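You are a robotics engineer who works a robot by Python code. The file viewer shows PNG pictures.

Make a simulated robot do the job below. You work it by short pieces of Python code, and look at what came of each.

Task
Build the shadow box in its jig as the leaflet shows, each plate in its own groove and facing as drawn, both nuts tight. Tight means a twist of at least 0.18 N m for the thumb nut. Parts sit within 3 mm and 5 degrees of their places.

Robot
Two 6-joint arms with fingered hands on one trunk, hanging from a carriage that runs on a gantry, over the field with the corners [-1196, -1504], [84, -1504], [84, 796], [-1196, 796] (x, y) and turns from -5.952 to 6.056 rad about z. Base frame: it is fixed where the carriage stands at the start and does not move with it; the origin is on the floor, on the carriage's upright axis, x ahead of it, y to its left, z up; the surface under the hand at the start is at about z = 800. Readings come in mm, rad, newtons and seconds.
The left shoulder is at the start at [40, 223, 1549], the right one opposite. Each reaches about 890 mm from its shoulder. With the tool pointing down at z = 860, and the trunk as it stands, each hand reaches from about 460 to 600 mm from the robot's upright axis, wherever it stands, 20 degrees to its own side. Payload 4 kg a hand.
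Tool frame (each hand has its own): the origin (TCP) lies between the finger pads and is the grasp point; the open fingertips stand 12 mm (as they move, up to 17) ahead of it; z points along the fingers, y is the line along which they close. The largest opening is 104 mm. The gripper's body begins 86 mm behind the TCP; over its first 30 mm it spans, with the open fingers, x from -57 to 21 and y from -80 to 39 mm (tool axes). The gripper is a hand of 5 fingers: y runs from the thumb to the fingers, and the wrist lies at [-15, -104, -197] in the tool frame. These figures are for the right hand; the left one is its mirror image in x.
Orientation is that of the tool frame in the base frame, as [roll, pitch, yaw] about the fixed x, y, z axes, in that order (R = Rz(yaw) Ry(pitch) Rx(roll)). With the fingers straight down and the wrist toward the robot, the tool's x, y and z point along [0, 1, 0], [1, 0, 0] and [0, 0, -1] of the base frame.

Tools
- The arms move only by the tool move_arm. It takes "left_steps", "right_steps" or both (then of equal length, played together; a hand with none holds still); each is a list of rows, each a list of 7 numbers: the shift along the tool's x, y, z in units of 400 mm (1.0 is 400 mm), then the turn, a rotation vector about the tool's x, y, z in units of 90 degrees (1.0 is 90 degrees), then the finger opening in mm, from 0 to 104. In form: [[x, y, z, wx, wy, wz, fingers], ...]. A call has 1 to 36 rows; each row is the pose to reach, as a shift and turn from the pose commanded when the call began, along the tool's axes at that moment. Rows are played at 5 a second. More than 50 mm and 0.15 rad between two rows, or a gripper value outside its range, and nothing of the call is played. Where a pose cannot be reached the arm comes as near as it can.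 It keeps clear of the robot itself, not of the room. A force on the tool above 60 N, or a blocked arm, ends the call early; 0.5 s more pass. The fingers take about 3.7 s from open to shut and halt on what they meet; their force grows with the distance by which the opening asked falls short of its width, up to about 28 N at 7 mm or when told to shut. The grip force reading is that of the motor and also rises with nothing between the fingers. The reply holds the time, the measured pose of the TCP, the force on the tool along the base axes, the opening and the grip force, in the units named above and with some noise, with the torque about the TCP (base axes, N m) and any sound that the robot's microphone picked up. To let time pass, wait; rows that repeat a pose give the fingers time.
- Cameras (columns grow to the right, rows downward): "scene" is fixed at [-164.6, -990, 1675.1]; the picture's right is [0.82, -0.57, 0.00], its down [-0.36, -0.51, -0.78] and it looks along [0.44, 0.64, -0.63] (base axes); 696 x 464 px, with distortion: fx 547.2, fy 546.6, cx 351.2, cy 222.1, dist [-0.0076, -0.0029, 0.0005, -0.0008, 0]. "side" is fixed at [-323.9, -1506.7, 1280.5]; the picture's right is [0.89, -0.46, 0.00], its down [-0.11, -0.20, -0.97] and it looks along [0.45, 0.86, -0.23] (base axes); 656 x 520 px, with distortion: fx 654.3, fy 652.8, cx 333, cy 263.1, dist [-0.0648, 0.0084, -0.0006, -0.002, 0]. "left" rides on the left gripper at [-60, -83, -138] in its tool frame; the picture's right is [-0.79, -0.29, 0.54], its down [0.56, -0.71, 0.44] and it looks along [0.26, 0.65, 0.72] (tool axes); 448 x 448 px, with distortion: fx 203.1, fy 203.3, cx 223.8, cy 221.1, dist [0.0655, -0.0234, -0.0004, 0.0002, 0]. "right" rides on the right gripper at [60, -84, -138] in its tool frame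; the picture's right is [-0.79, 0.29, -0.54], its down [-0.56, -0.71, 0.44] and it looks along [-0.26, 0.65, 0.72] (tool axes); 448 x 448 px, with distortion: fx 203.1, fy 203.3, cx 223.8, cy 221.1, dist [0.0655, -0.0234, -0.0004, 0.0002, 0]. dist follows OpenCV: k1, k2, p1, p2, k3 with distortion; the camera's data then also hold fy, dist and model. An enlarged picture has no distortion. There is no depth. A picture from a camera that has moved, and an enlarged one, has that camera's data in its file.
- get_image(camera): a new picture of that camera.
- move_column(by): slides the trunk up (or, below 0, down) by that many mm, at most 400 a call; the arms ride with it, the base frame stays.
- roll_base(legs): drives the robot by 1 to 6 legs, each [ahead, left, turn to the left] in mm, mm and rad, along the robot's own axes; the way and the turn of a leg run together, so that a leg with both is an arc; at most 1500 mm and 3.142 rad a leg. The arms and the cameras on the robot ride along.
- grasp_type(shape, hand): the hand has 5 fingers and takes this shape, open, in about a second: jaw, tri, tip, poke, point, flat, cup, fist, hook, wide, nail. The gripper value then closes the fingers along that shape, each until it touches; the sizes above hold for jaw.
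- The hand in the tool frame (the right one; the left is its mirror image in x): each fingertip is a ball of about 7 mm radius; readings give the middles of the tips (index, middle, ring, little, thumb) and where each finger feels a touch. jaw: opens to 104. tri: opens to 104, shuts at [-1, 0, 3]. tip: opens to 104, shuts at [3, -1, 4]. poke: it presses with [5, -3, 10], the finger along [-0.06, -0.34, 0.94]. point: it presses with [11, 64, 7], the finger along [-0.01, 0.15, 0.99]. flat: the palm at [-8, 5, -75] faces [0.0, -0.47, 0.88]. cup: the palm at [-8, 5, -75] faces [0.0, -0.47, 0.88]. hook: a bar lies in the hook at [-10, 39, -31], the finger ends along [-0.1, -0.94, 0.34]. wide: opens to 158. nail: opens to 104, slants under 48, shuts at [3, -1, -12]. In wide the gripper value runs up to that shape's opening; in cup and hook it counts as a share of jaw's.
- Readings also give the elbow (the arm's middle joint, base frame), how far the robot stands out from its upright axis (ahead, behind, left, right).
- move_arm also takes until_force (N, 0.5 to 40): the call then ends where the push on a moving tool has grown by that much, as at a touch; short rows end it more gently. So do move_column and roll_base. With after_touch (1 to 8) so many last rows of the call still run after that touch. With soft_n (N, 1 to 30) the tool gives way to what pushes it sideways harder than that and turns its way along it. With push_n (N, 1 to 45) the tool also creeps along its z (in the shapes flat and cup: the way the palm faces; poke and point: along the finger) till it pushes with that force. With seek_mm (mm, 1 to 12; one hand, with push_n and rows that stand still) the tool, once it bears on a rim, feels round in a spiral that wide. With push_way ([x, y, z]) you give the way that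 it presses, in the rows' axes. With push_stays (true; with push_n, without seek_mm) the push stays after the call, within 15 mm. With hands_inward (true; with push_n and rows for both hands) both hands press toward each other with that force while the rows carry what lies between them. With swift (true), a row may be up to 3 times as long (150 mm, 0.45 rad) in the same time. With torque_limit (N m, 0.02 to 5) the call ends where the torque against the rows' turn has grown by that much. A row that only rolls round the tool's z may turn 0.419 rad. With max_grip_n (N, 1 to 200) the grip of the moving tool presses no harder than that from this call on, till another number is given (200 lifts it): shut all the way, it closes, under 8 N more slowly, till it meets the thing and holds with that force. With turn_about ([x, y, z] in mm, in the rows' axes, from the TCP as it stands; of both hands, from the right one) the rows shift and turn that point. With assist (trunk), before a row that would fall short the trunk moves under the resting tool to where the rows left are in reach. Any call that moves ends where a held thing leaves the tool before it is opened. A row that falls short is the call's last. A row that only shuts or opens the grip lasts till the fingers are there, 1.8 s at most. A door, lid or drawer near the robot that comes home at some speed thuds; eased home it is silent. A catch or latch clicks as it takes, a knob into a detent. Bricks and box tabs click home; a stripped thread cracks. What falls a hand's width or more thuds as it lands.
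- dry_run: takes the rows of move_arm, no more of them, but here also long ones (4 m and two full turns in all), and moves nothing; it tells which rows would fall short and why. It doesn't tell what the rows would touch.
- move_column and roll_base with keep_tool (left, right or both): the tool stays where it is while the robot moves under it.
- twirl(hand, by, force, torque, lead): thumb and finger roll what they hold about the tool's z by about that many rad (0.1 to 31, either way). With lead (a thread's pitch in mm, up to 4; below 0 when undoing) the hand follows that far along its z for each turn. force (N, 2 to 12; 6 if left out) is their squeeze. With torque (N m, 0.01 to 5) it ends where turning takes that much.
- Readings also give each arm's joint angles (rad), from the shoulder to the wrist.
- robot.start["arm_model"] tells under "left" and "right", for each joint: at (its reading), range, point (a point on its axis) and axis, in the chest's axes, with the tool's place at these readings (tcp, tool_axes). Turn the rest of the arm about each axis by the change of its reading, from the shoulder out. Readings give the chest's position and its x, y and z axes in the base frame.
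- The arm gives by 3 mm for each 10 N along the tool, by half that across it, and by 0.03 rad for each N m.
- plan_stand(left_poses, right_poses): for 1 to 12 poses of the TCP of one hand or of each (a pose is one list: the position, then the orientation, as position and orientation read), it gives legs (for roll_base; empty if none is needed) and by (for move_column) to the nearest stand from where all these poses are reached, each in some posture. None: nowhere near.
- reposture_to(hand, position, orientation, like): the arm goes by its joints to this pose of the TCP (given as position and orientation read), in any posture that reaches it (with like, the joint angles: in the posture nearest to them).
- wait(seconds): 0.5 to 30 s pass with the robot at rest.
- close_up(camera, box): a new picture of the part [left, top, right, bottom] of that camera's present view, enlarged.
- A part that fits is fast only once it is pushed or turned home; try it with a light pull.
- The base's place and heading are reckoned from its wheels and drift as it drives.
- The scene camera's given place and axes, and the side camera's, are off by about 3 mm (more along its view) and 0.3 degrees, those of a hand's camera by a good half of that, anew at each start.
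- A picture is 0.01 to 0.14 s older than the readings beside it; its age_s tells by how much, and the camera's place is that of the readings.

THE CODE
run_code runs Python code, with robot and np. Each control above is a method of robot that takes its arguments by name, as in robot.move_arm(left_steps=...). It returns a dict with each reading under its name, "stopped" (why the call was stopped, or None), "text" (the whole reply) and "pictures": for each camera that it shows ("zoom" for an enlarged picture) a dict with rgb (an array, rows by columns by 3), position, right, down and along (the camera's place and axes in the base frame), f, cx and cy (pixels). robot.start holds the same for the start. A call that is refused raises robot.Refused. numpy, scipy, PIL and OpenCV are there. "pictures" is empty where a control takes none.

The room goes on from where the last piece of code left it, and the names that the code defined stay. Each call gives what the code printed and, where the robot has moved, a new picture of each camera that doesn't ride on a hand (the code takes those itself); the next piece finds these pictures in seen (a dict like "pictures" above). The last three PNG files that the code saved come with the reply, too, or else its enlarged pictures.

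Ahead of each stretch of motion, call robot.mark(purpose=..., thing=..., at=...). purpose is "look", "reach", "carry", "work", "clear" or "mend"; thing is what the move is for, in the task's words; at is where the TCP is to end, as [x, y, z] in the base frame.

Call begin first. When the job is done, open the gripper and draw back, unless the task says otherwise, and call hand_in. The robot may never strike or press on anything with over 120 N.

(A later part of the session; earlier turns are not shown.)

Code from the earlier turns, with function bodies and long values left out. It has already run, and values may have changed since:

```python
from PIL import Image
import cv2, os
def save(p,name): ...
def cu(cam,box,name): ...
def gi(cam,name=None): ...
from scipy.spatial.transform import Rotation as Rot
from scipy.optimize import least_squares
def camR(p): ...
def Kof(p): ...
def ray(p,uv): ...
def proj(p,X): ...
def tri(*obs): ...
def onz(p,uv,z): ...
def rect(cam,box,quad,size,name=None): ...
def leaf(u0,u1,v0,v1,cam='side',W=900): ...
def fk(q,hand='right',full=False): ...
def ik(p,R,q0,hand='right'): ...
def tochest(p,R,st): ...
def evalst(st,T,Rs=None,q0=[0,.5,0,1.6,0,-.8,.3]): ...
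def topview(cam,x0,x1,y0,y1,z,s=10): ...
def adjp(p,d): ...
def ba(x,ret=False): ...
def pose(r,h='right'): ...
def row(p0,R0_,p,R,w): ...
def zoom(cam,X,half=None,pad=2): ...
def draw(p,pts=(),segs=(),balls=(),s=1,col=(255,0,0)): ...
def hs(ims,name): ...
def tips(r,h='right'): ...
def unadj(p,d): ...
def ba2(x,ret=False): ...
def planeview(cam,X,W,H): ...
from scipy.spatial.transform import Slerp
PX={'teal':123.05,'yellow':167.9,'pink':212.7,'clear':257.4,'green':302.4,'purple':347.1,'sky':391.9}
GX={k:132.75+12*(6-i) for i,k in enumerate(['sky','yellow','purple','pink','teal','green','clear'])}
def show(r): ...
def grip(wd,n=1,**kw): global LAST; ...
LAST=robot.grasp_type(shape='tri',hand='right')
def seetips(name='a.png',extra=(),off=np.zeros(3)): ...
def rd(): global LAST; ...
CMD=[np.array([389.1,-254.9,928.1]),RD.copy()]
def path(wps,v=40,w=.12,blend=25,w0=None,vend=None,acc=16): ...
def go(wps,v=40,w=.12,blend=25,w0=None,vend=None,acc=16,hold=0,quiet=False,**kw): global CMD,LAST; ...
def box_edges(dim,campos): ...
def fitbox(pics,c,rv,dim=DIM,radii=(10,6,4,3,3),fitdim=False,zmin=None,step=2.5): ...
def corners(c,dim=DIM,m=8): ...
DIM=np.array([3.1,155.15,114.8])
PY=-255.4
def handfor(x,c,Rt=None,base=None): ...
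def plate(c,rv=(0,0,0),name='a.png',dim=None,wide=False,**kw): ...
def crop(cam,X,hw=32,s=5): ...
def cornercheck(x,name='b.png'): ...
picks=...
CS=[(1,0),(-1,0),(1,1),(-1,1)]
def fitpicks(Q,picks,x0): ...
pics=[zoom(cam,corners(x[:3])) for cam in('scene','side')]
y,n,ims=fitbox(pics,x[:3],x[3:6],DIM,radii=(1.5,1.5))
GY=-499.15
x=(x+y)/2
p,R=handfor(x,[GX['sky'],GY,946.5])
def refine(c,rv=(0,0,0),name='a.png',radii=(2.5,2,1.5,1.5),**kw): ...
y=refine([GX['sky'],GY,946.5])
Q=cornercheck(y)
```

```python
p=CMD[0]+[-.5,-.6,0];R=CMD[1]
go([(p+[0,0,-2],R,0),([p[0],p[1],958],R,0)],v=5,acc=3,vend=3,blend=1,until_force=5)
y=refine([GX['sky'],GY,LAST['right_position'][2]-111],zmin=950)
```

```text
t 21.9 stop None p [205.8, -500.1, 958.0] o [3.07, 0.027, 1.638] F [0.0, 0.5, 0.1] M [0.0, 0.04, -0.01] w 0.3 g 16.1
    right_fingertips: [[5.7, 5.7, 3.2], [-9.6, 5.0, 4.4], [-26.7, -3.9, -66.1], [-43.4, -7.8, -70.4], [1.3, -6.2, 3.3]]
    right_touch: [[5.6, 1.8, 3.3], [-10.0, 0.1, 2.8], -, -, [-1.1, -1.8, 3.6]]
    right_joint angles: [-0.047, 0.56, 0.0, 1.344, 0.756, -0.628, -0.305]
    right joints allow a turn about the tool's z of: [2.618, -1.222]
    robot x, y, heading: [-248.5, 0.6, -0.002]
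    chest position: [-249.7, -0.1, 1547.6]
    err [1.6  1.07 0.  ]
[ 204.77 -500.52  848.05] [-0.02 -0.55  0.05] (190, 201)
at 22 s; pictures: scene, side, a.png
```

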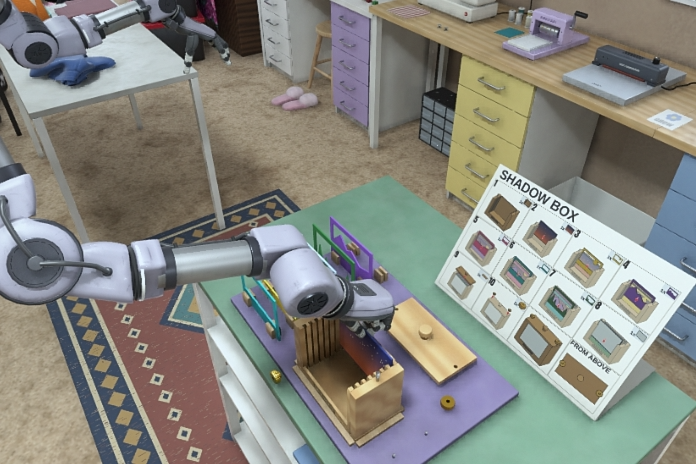

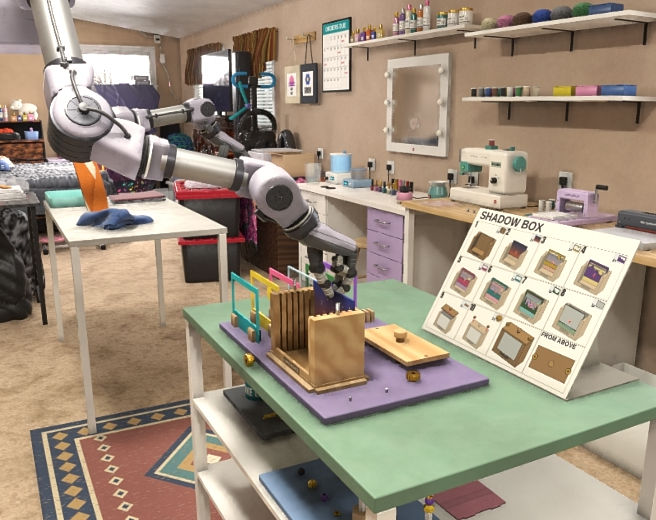

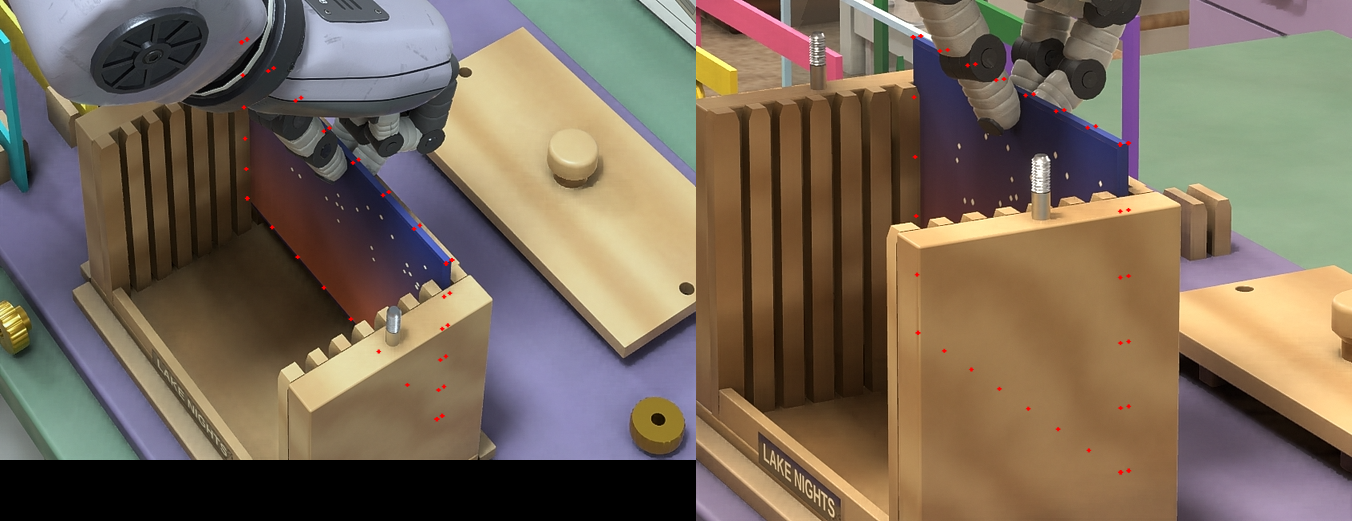

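```python
RG=Rot.from_euler('xyz',[3.075,0,1.636]).as_matrix()
robot.mark(purpose='clear',thing='sky plate',at=list(CMD[0]))
LAST=robot.move_arm(right_steps=[[0,0,0,0,0,0,w] for w in (4,8,14)]);show(LAST)
def reach(k,y=PY+1.0,z=930.3,quiet=False):
    robot.mark(purpose='reach',thing=k+' plate',at=[PX[k],y,z])
    p=CMD[0]
    go([([p[0],p[1],1000],CMD[1],20),([PX[k],y,1000],RG,20),([PX[k],y,z],RG,14)],w0=14,blend=22,vend=6,quiet=quiet)
PX['yellow']=168.0
reach('yellow')
A,B=seetips()
def boxview(name='b.png'):
    X=np.array([[x,y,z] for x in(120,216) for y in(-405,-594) for z in(900,966)])
    hs([draw(zoom('scene',X)),draw(zoom('side',X))],name)
boxview()
```

```text
t 23.6 stop None p [205.8, -500.3, 958.3] o [3.07, 0.027, 1.638] F [0.7, 0.0, -0.2] M [-0.02, -0.01, 0.04] w 15.5 g 0.1
    right_mean force: [0.05, -0.11, -0.22]
    right_fingertips: [[6.7, 14.2, 4.3], [-9.7, 13.2, 3.7], [-25.6, -6.5, -56.2], [-41.3, -8.9, -61.7], [0.1, -13.7, 2.5]]
    right_joint angles: [-0.047, 0.56, 0.0, 1.346, 0.756, -0.628, -0.304]
    right joints allow a turn about the tool's z of: [2.618, -1.222]
    robot x, y, heading: [-248.5, 0.6, -0.002]
    chest position: [-249.7, -0.1, 1547.6]
t 26.5 stop None p [169.1, -254.9, 931.1] o [3.077, 0.004, 1.635] F [-0.5, -0.1, -0.3] M [0.02, -0.04, -0.02] w 16.0 g 0.1
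    right_fingertips: [[7.5, 12.0, 3.4], [-10.6, 12.8, 3.2], [-25.6, -6.5, -56.2], [-42.5, -10.5, -61.4], [0.2, -11.2, 2.3]]
    right_joint angles: [-0.195, -0.024, 0.0, 1.6, 0.035, -0.698, -0.098]
    right joints allow a turn about the tool's z of: [0.873, -2.967]
    robot x, y, heading: [-248.5, 0.6, -0.002]
    chest position: [-249.7, -0.1, 1547.6]
    err [ 1.1 -0.5  0.8]
at 27 s; pictures: scene, side, a.png, b.png
```

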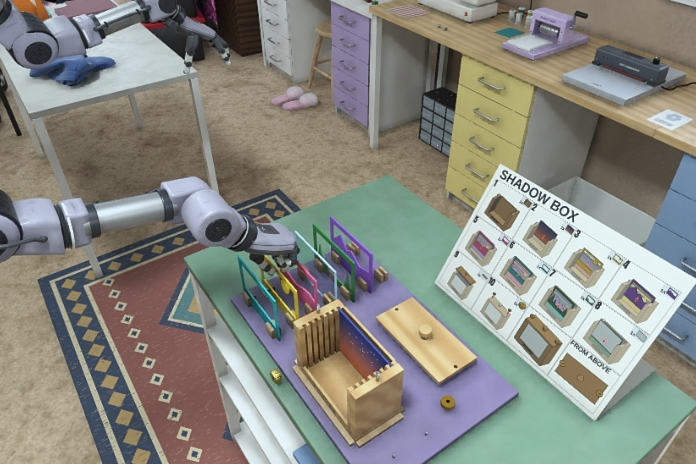

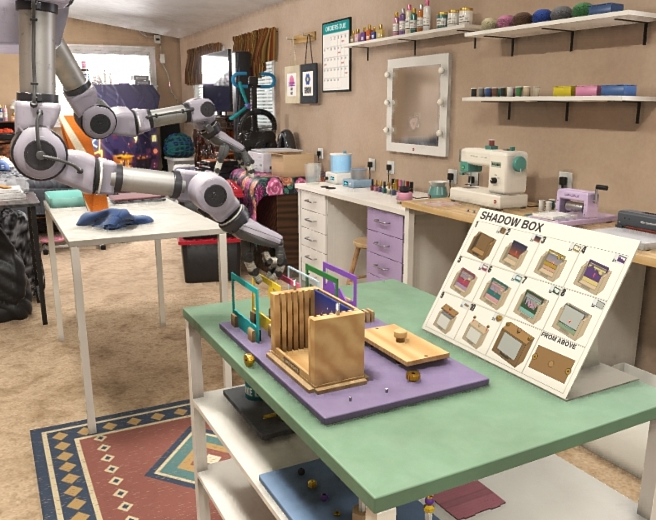

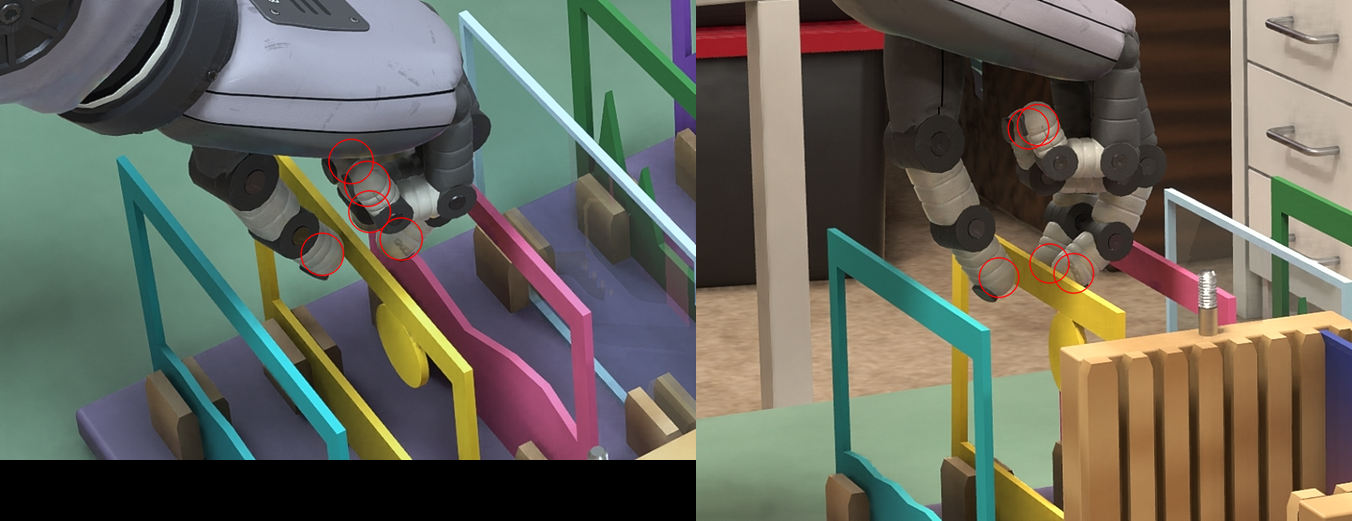

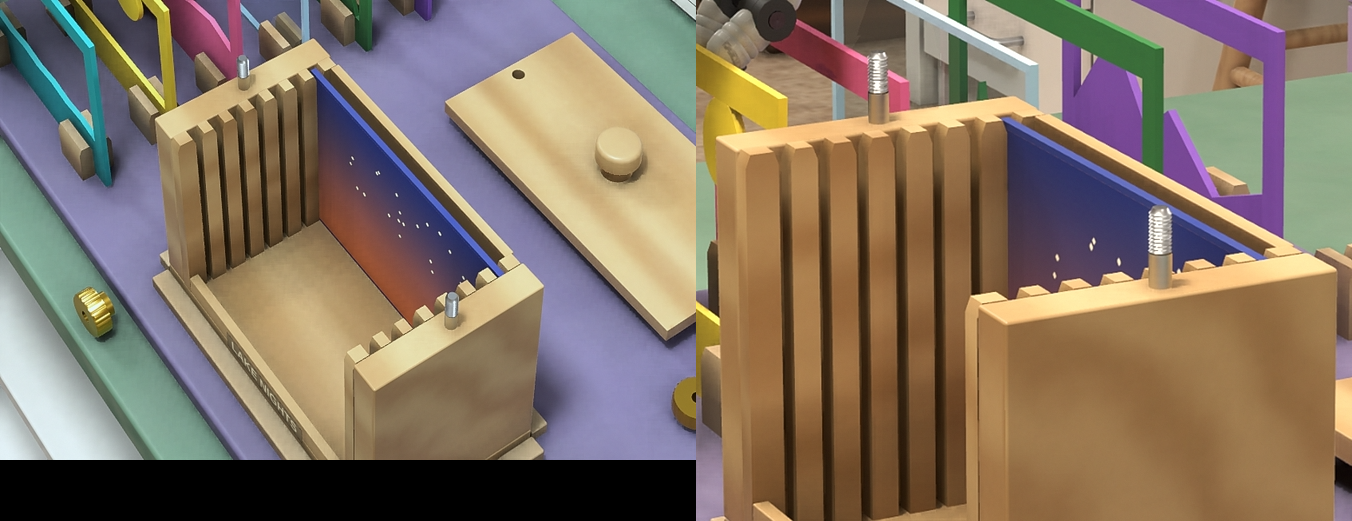

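```python
def take(k):
    global HOFF
    grip(0,1,max_grip_n=16)
    t=LAST.get('right_touch');print(t)
    HOFF=LAST['right_position'][2]-817.9
def carry(k):
    robot.mark(purpose='carry',thing=k+' plate',at=[GX[k],GY,957])
    p=CMD[0];zc=HOFF+982
    go([([p[0],p[1],zc],RG,0),([GX[k]-.7,GY,zc],RG,0),([GX[k]-.7,GY,952+HOFF],RG,0)],blend=30,vend=5,acc=14)
    return plate([GX[k],GY,952],wide=True)
take('yellow')
x=carry('yellow');Q=cornercheck(x)
```

```text
t 27.7 stop None p [168.8, -254.7, 931.1] o [3.077, 0.004, 1.635] F [-0.6, 0.6, 0.1] M [-0.01, -0.03, 0.0] w 0.0 g 15.9
    right_mean force: [0.1, 0.28, 0.2]
    right_fingertips: [[5.9, 7.1, 5.1], [-10.1, 7.5, 3.5], [-26.1, -7.0, -56.8], [-42.2, -10.4, -62.7], [0.4, -6.3, 2.8]]
    right_touch: [[6.3, 1.5, 3.7], [-10.3, 2.1, 3.1], -, -, [0.0, -1.1, 2.7]]
    right_joint angles: [-0.195, -0.024, 0.0, 1.602, 0.035, -0.698, -0.096]
    right joints allow a turn about the tool's z of: [0.873, -2.967]
    robot x, y, heading: [-248.5, 0.6, -0.002]
    chest position: [-249.7, -0.1, 1547.6]
[[6.3, 1.5, 3.7], [-10.3, 2.1, 3.1], None, None, [0.0, -1.1, 2.7]]
t 30.9 stop None p [192.7, -500.0, 1065.2] o [3.076, -0.002, 1.635] F [-0.2, 0.3, 0.7] M [-0.01, 0.0, 0.02] w 0.0 g 16.7
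    right_fingertips: [[6.4, 7.8, 4.2], [-10.1, 5.5, 3.2], [-27.3, -5.0, -65.0], [-43.5, -7.9, -70.6], [0.4, -6.3, 2.8]]
    right_touch: [[6.1, 2.8, 4.0], [-9.8, 1.0, 2.1], -, -, [0.5, -1.0, 3.0]]
    right_joint angles: [-0.236, 0.815, 0.0, 1.728, 0.744, -0.735, 0.075]
    right joints allow a turn about the tool's z of: [2.618, -2.094]
    robot x, y, heading: [-248.5, 0.5, -0.002]
    chest position: [-249.6, -0.1, 1547.6]
    err [ 0.65 -0.85  0.  ]
fit [ 191.09 -499.42  951.39] deg [-0.13  0.95 -0.89] (534, 577) [534, 532, 533, 533, 531, 534, 533, 534, 533, 532, 533, 533]
at 31 s; pictures: scene, side, a.png, b.png
```

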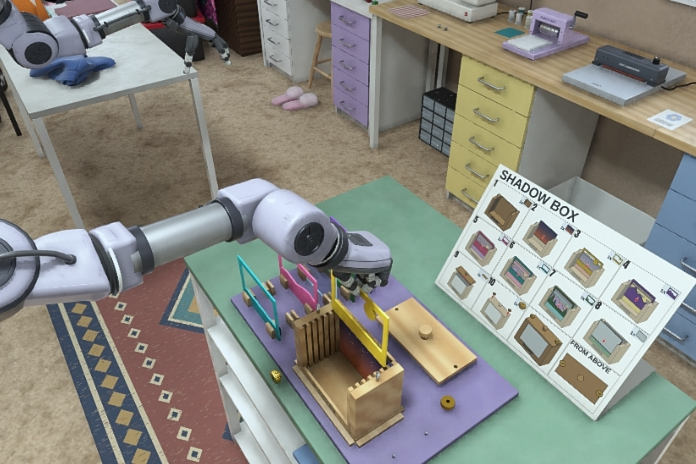

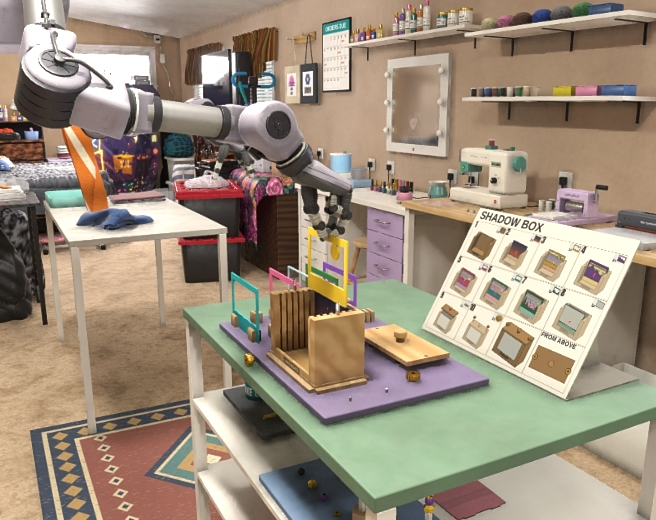

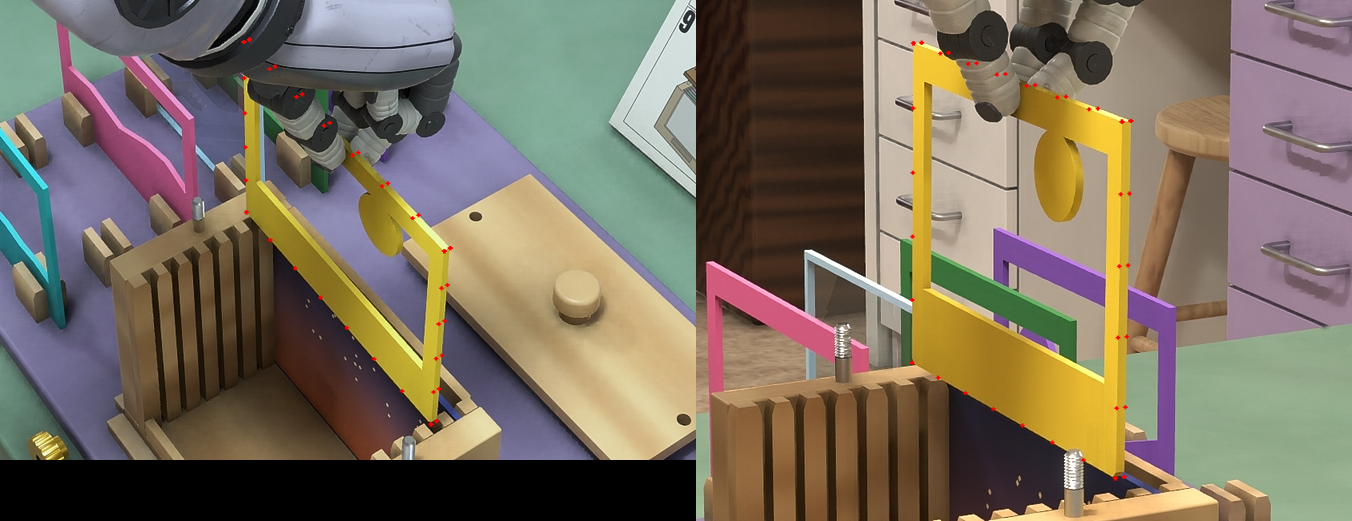

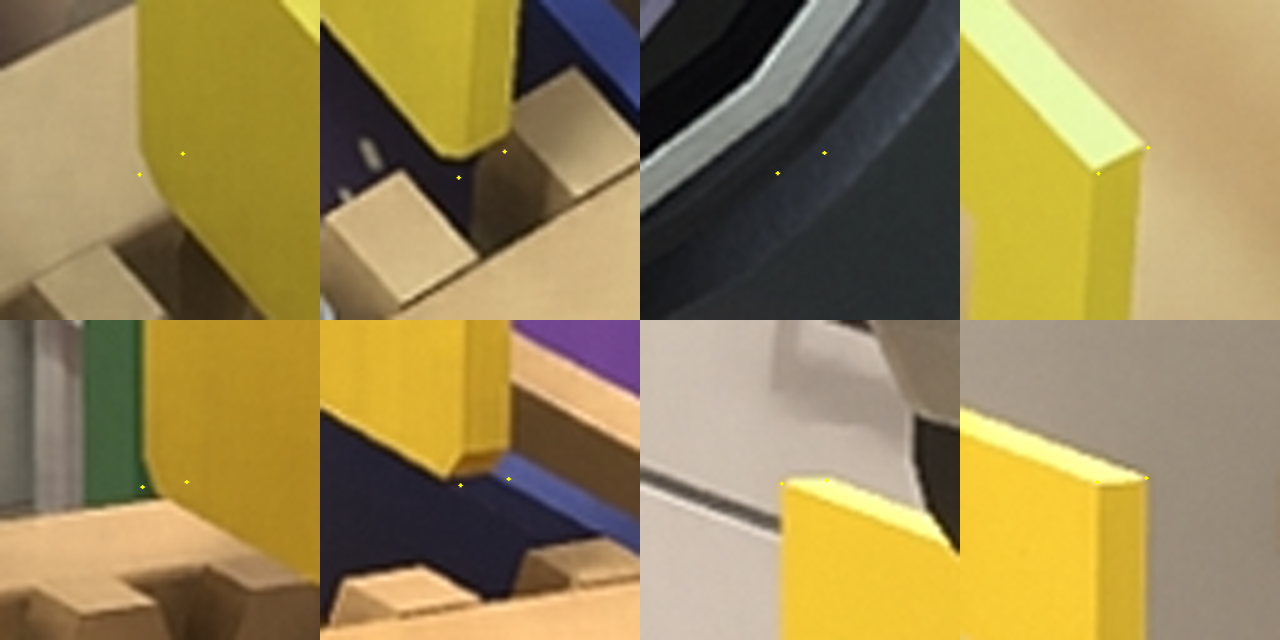

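```python
def insert(k,x,zend=956.5):
    global LAST,CMD
    pm,Rm=pose(LAST)
    p,R=handfor(x,[GX[k],GY,947],base=[(CMD[0]+pm)/2-[.3,0,0],CMD[1]])
    p0,R0_=CMD;sl=Slerp([0,1],Rot.from_matrix(np.array([R0_,R])))
    rows=[row(p0,R0_,p0+(p-p0)*[.6,.6,.4],sl(.6).as_matrix(),0),row(p0,R0_,p+[0,0,.8],R,0),row(p0,R0_,p-[0,0,1],R,0),row(p0,R0_,p-[0,0,4],R,0)]
    n=int(np.ceil((p[2]-4-zend)/4.9))
    rows+=[row(p0,R0_,[p[0],p[1],z],R,0) for z in np.linspace(p[2]-4,zend,n+1)[1:]]
    LAST=robot.move_arm(right_steps=rows,until_force=5);show(LAST)
    CMD=list(pose(LAST)) if LAST['stopped'] else [np.array([p[0],p[1],zend]),R]
    return refine([GX[k],GY,LAST['right_position'][2]-HOFF-.5],zmin=948,radii=(4,3,2))
y=insert('yellow',x)
```

```text
t 36.3 stop None p [191.5, -499.8, 957.1] o [3.057, -0.002, 1.65] F [-0.8, -1.1, 0.0] M [-0.02, -0.01, -0.01] w 0.0 g 16.3
    right_fingertips: [[5.8, 6.5, 3.2], [-10.1, 5.9, 4.5], [-27.0, -3.8, -66.0], [-42.8, -6.7, -70.7], [0.4, -6.3, 2.8]]
    right_touch: [[5.7, 1.9, 5.4], [-10.5, 0.9, 3.0], -, -, [0.0, -0.9, 3.8]]
    right_joint angles: [-0.091, 0.586, 0.0, 1.37, 0.834, -0.607, -0.33]
    right joints allow a turn about the tool's z of: [2.793, -1.222]
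    robot x, y, heading: [-248.5, 0.6, -0.002]
    chest position: [-249.7, -0.1, 1547.6]
[ 195.06 -498.34  843.8 ] [ 0.46 -1.36  0.36] (174, 200)
at 36 s; pictures: scene, side, a.png
```

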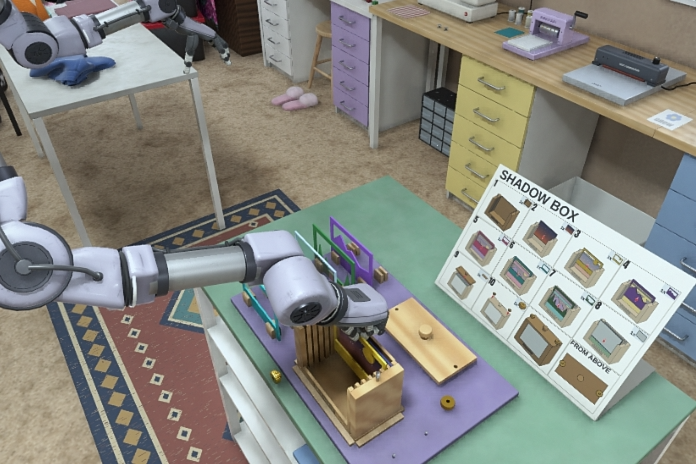

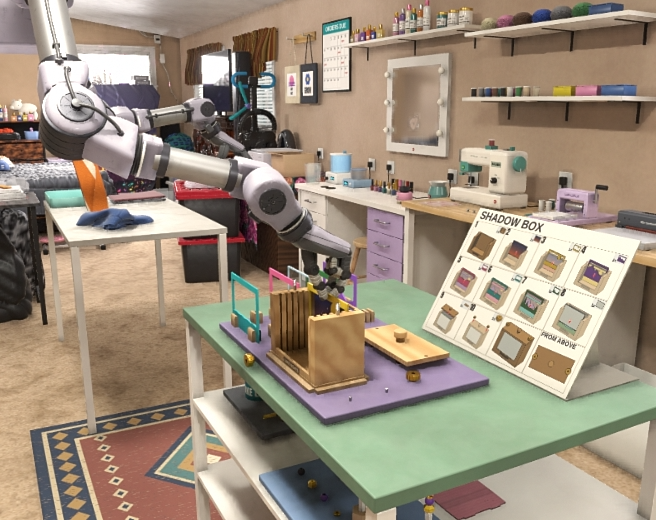

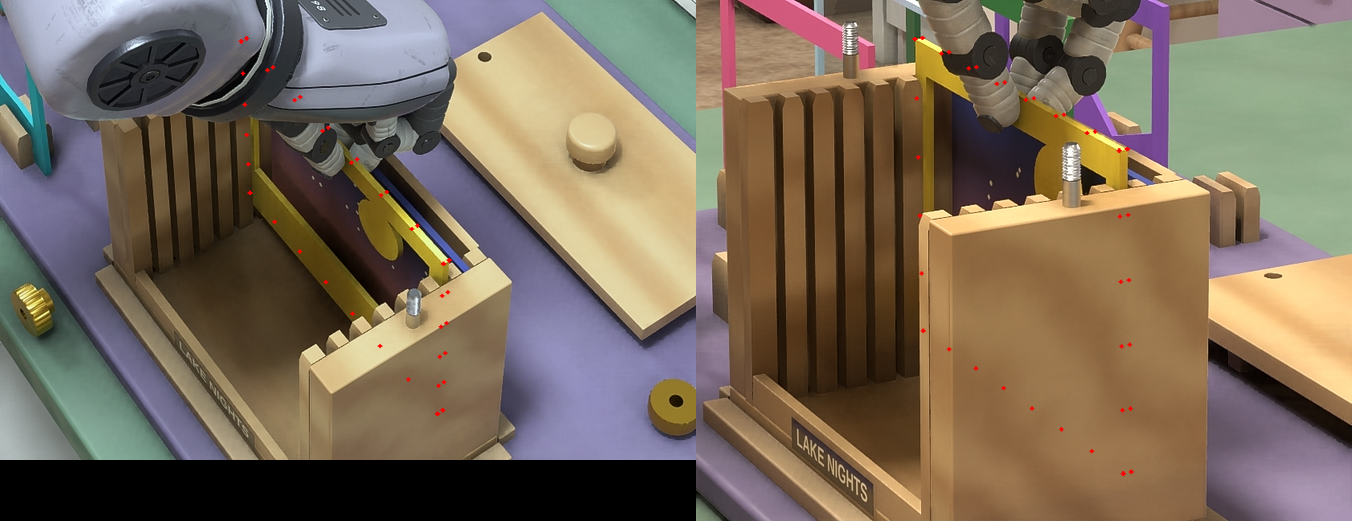

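```python
def release(k):
    global LAST
    robot.mark(purpose='clear',thing=k+' plate',at=[float(v) for v in CMD[0]])
    LAST=robot.move_arm(right_steps=[[0,0,0,0,0,0,w] for w in (6,14)])
    print([l for l in LAST['text'].split('\n') if 'sound' in l or 'heard' in l],LAST['right_width'],LAST['stopped'])
RG=Rot.from_euler('xyz',[3.065,0,1.643]).as_matrix()
release('yellow')
reach('purple')
boxview('c.png')
take('purple')
assert all(LAST['right_touch'][i] is not None for i in(0,1,4))
x=carry('purple');Q=cornercheck(x)
```

```text
[] 12.8 None
t 41.2 stop None p [347.4, -252.8, 930.4] o [3.065, -0.001, 1.644] F [0.4, 0.6, 0.1] M [0.01, 0.0, 0.03] w 15.3 g 0.1
    right_fingertips: [[6.9, 14.2, 4.0], [-9.9, 15.3, 4.6], [-26.2, -7.0, -55.7], [-42.2, -10.8, -62.0], [0.0, -15.3, 2.5]]
    right_joint angles: [0.368, -0.012, 0.0, 0.923, 0.066, -0.571, -0.113]
    right joints allow a turn about the tool's z of: [1.222, -0.873]
    robot x, y, heading: [-248.5, 0.6, -0.002]
    chest position: [-249.6, -0.1, 1547.6]
    err [0.3 1.6 0.1]
t 42.7 stop None p [347.2, -252.8, 930.1] o [3.065, -0.001, 1.644] F [0.6, -0.1, 0.7] M [0.01, 0.04, 0.01] w 0.5 g 16.2
    right_mean force: [0.02, 0.07, 0.39]
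    right_fingertips: [[6.3, 5.9, 4.2], [-9.5, 4.6, 2.6], [-26.2, -6.9, -60.8], [-42.0, -10.7, -66.3], [0.0, -7.7, 2.4]]
    right_touch: [[6.1, 1.4, 3.1], [-9.8, -0.2, 3.3], -, -, [-0.1, -1.3, 2.5]]
    right_joint angles: [0.368, -0.012, 0.0, 0.923, 0.066, -0.569, -0.113]
    right joints allow a turn about the tool's z of: [1.222, -0.873]
    robot x, y, heading: [-248.5, 0.6, -0.002]
    chest position: [-249.7, -0.1, 1547.6]
[[6.1, 1.4, 3.1], [-9.8, -0.2, 3.3], None, None, [-0.1, -1.3, 2.5]]
t 46.3 stop None p [180.2, -499.4, 1065.2] o [3.065, -0.001, 1.644] F [-0.1, 0.2, -0.8] M [-0.01, 0.04, 0.01] w 0.4 g 16.2
    right_fingertips: [[6.3, 5.9, 4.2], [-9.5, 4.6, 2.6], [-26.7, -5.5, -66.5], [-43.3, -7.4, -71.3], [0.0, -7.7, 2.4]]
    right_touch: [[6.3, 0.9, 2.6], [-10.1, -0.3, 2.9], -, -, [-0.3, -1.9, 2.8]]
    right_joint angles: [-0.307, 0.857, 0.0, 1.761, 0.744, -0.67, 0.117]
    right joints allow a turn about the tool's z of: [2.443, -2.094]
    robot x, y, heading: [-248.5, 0.5, -0.002]
    chest position: [-249.6, -0.1, 1547.6]
    err [ 0.15 -0.25  1.  ]
fit [ 176.95 -498.71  952.88] deg [ 0.31  1.12 -0.68] (528, 567) [316, 527, 528, 526, 528, 527, 526, 527, 527, 527, 527, 524]
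at 46 s; pictures: scene, side, c.png, a.png, b.png
```

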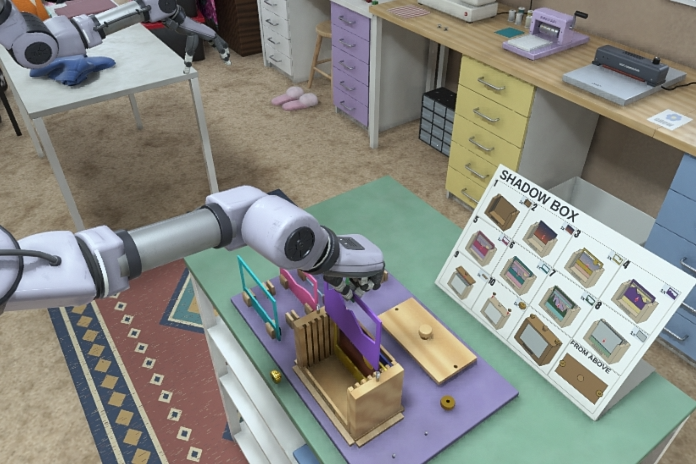

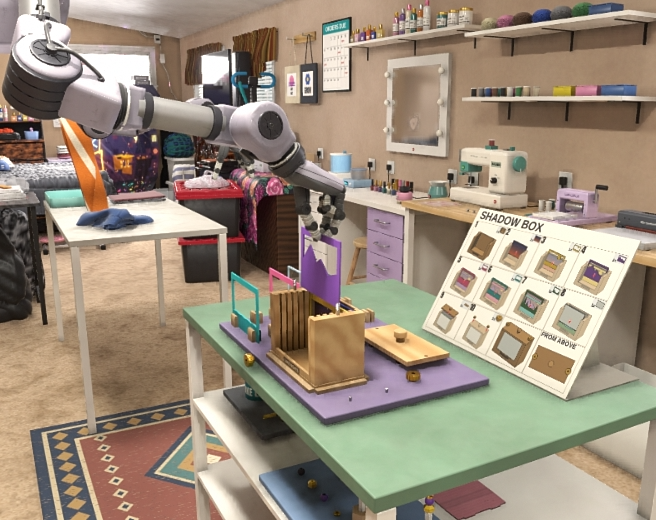

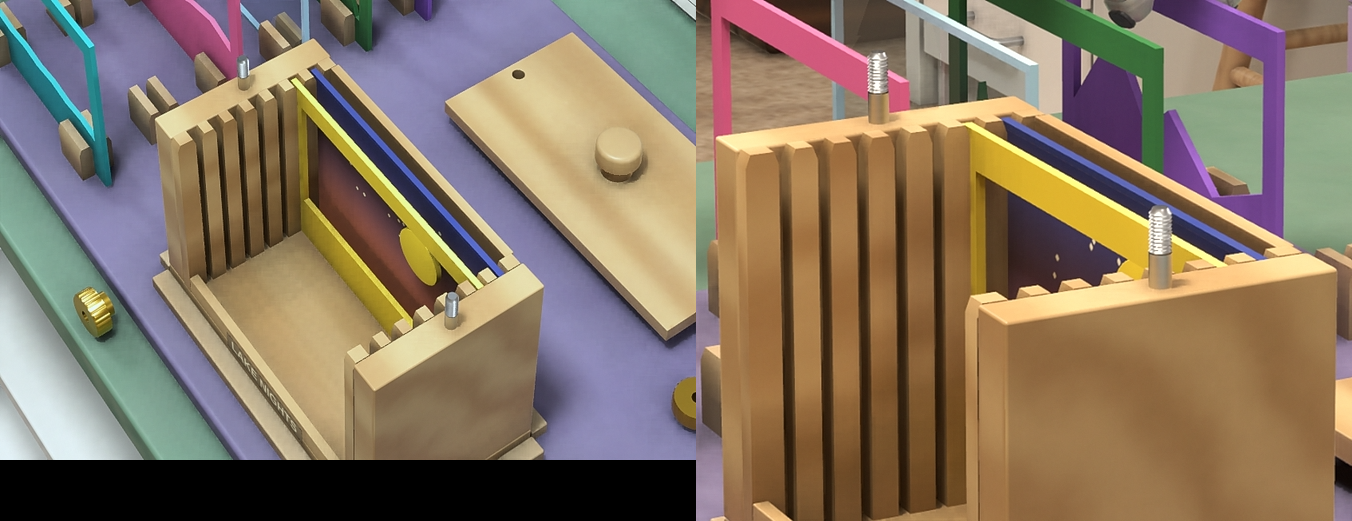

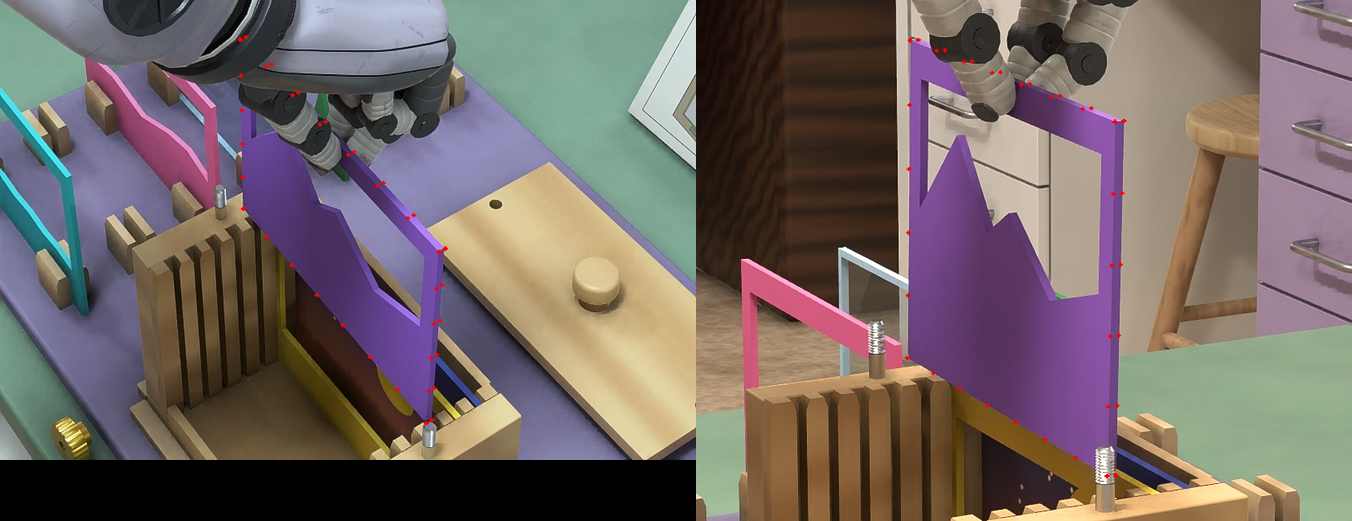

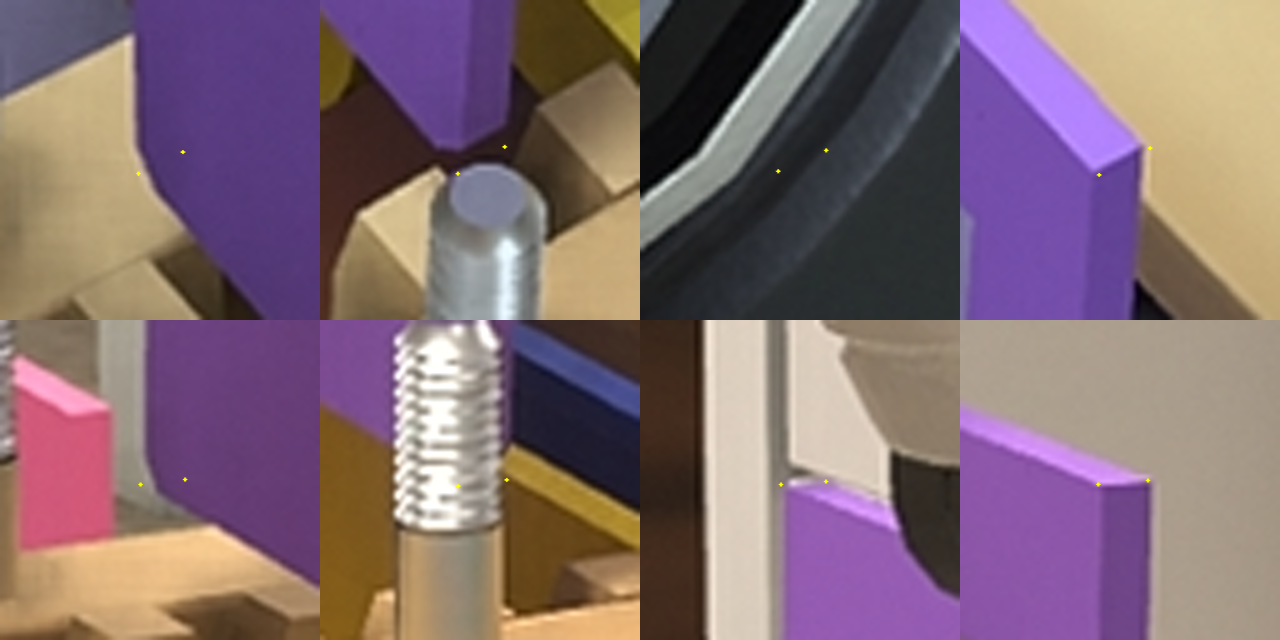

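```python
y=insert('purple',x,zend=955.5)
```

```text
t 51.7 stop None p [181.6, -498.4, 956.1] o [3.051, 0.003, 1.658] F [-0.7, -0.4, 0.0] M [-0.01, -0.01, -0.04] w 0.1 g 16.0
    right_fingertips: [[6.3, 5.9, 4.2], [-10.3, 5.5, 4.1], [-26.7, -5.5, -66.5], [-43.3, -7.4, -71.3], [0.0, -7.7, 2.4]]
    right_touch: [[5.8, 0.7, 2.5], [-9.3, 0.0, 3.4], -, -, [-0.7, -1.1, 3.0]]
    right_joint angles: [-0.134, 0.6, 0.0, 1.401, 0.845, -0.579, -0.326]
    right joints allow a turn about the tool's z of: [2.967, -1.396]
    robot x, y, heading: [-248.5, 0.6, -0.002]
    chest position: [-249.7, -0.1, 1547.6]
[ 183.04 -498.47  843.68] [-0.   -1.09  0.26] (173, 209)
at 52 s; pictures: scene, side, a.png
```

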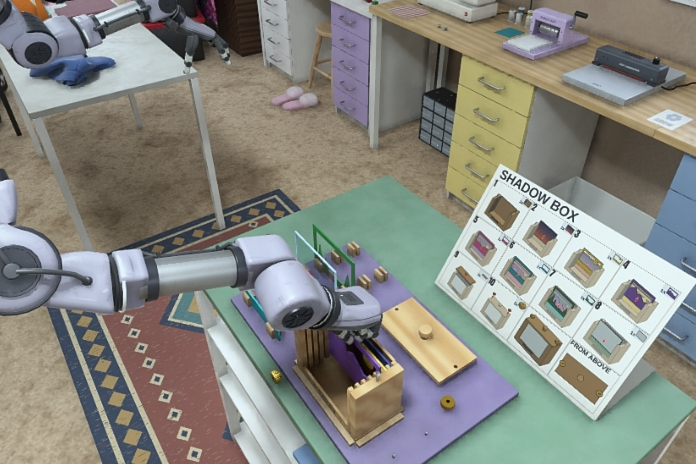

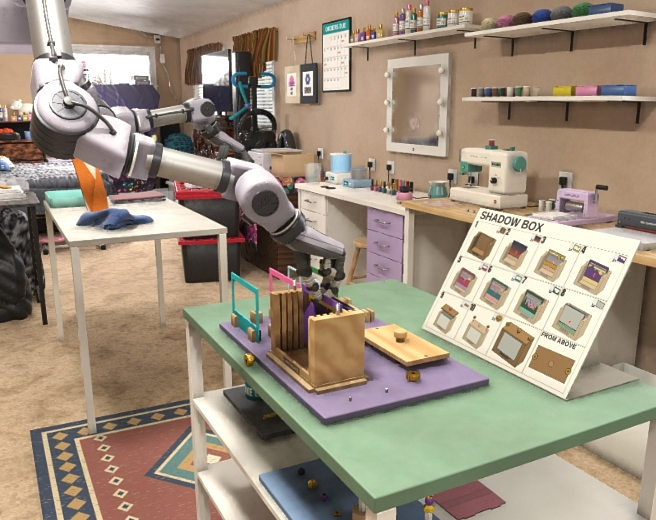

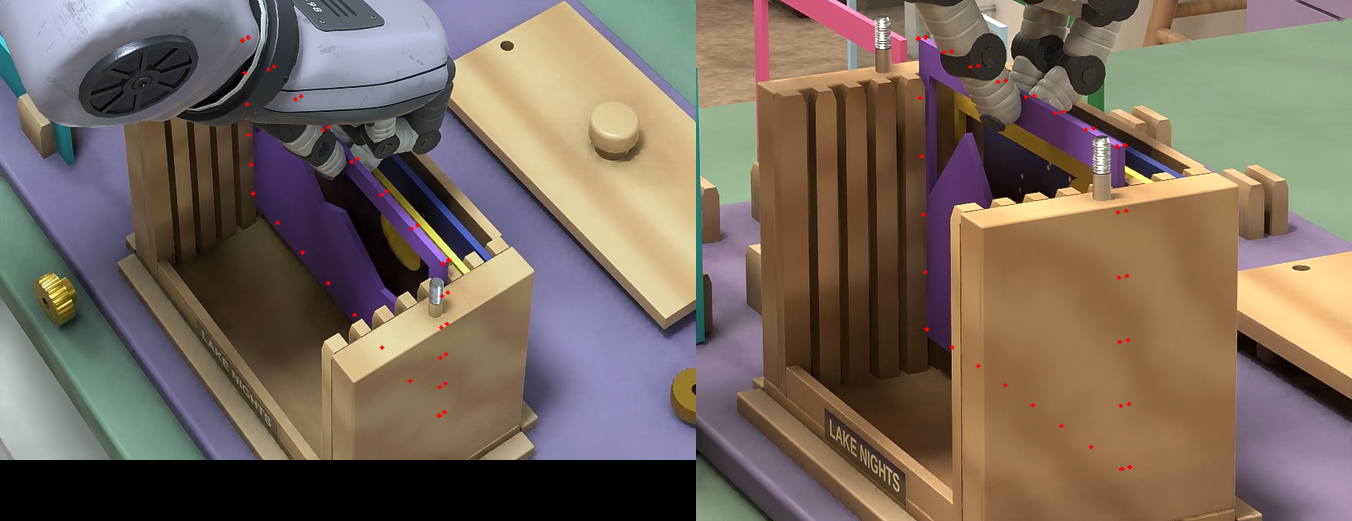

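```python
RG=Rot.from_euler('xyz',[3.056,0,1.652]).as_matrix()
release('purple')
reach('pink',y=PY+.5)
boxview('c.png')
take('pink')
assert all(LAST['right_touch'][i] is not None for i in(0,1,4))
x=carry('pink');Q=cornercheck(x)
```

```text
[] 15.0 None
t 56.3 stop None p [213.5, -254.8, 930.7] o [3.054, -0.001, 1.655] F [0.4, -0.6, 0.1] M [0.02, 0.01, 0.01] w 12.3 g 0.1
    right_fingertips: [[6.8, 14.9, 4.1], [-9.8, 14.4, 3.8], [-25.9, -7.0, -54.5], [-42.3, -9.9, -61.5], [0.2, -15.2, 3.3]]
    right_joint angles: [-0.075, -0.012, 0.0, 1.484, 0.079, -0.679, -0.131]
    right joints allow a turn about the tool's z of: [1.047, -2.967]
    robot x, y, heading: [-248.5, 0.6, -0.002]
    chest position: [-249.7, -0.2, 1547.6]
    err [0.8 0.1 0.4]
t 57.8 stop None p [213.4, -254.3, 930.7] o [3.055, -0.003, 1.655] F [-0.2, 0.5, 0.1] M [0.02, -0.05, -0.04] w 0.2 g 15.8
    right_mean force: [0.12, -0.04, 0.24]
    right_fingertips: [[5.7, 5.7, 4.7], [-10.3, 5.8, 3.7], [-25.9, -7.6, -61.6], [-42.0, -9.9, -65.8], [0.3, -6.1, 2.9]]
    right_touch: [[6.0, 2.8, 4.0], [-10.2, 1.0, 3.7], -, -, [0.2, -1.1, 3.0]]
    right_joint angles: [-0.075, -0.012, 0.0, 1.484, 0.079, -0.681, -0.131]
    right joints allow a turn about the tool's z of: [1.047, -2.967]
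    robot x, y, heading: [-248.5, 0.6, -0.002]
    chest position: [-249.7, -0.1, 1547.6]
[[6.0, 2.8, 4.0], [-10.2, 1.0, 3.7], None, None, [0.2, -1.1, 3.0]]
t 61.0 stop None p [169.3, -499.2, 1064.2] o [3.057, -0.003, 1.65] F [-0.1, -0.5, -0.5] M [0.02, 0.01, 0.0] w 0.2 g 15.8
    right_fingertips: [[5.7, 5.7, 4.7], [-10.3, 5.8, 3.7], [-26.9, -5.3, -64.9], [-42.7, -7.6, -69.8], [0.3, -6.1, 2.9]]
    right_touch: [[6.5, 2.3, 3.2], [-10.6, 0.2, 3.3], -, -, [-0.1, -1.5, 3.8]]
    right_joint angles: [-0.365, 0.89, 0.0, 1.78, 0.74, -0.616, 0.15]
    right joints allow a turn about the tool's z of: [2.443, -2.094]
    robot x, y, heading: [-248.5, 0.5, -0.002]
    chest position: [-249.6, -0.1, 1547.6]
    err [ 1.25 -0.05 -0.6 ]
fit [ 167.75 -502.57  951.62] deg [-1.42  0.7   2.11] (531, 573) [405, 410, 531, 528, 525, 525, 523, 526, 524, 525, 526, 525]
at 61 s; pictures: scene, side, c.png, a.png, b.png
```

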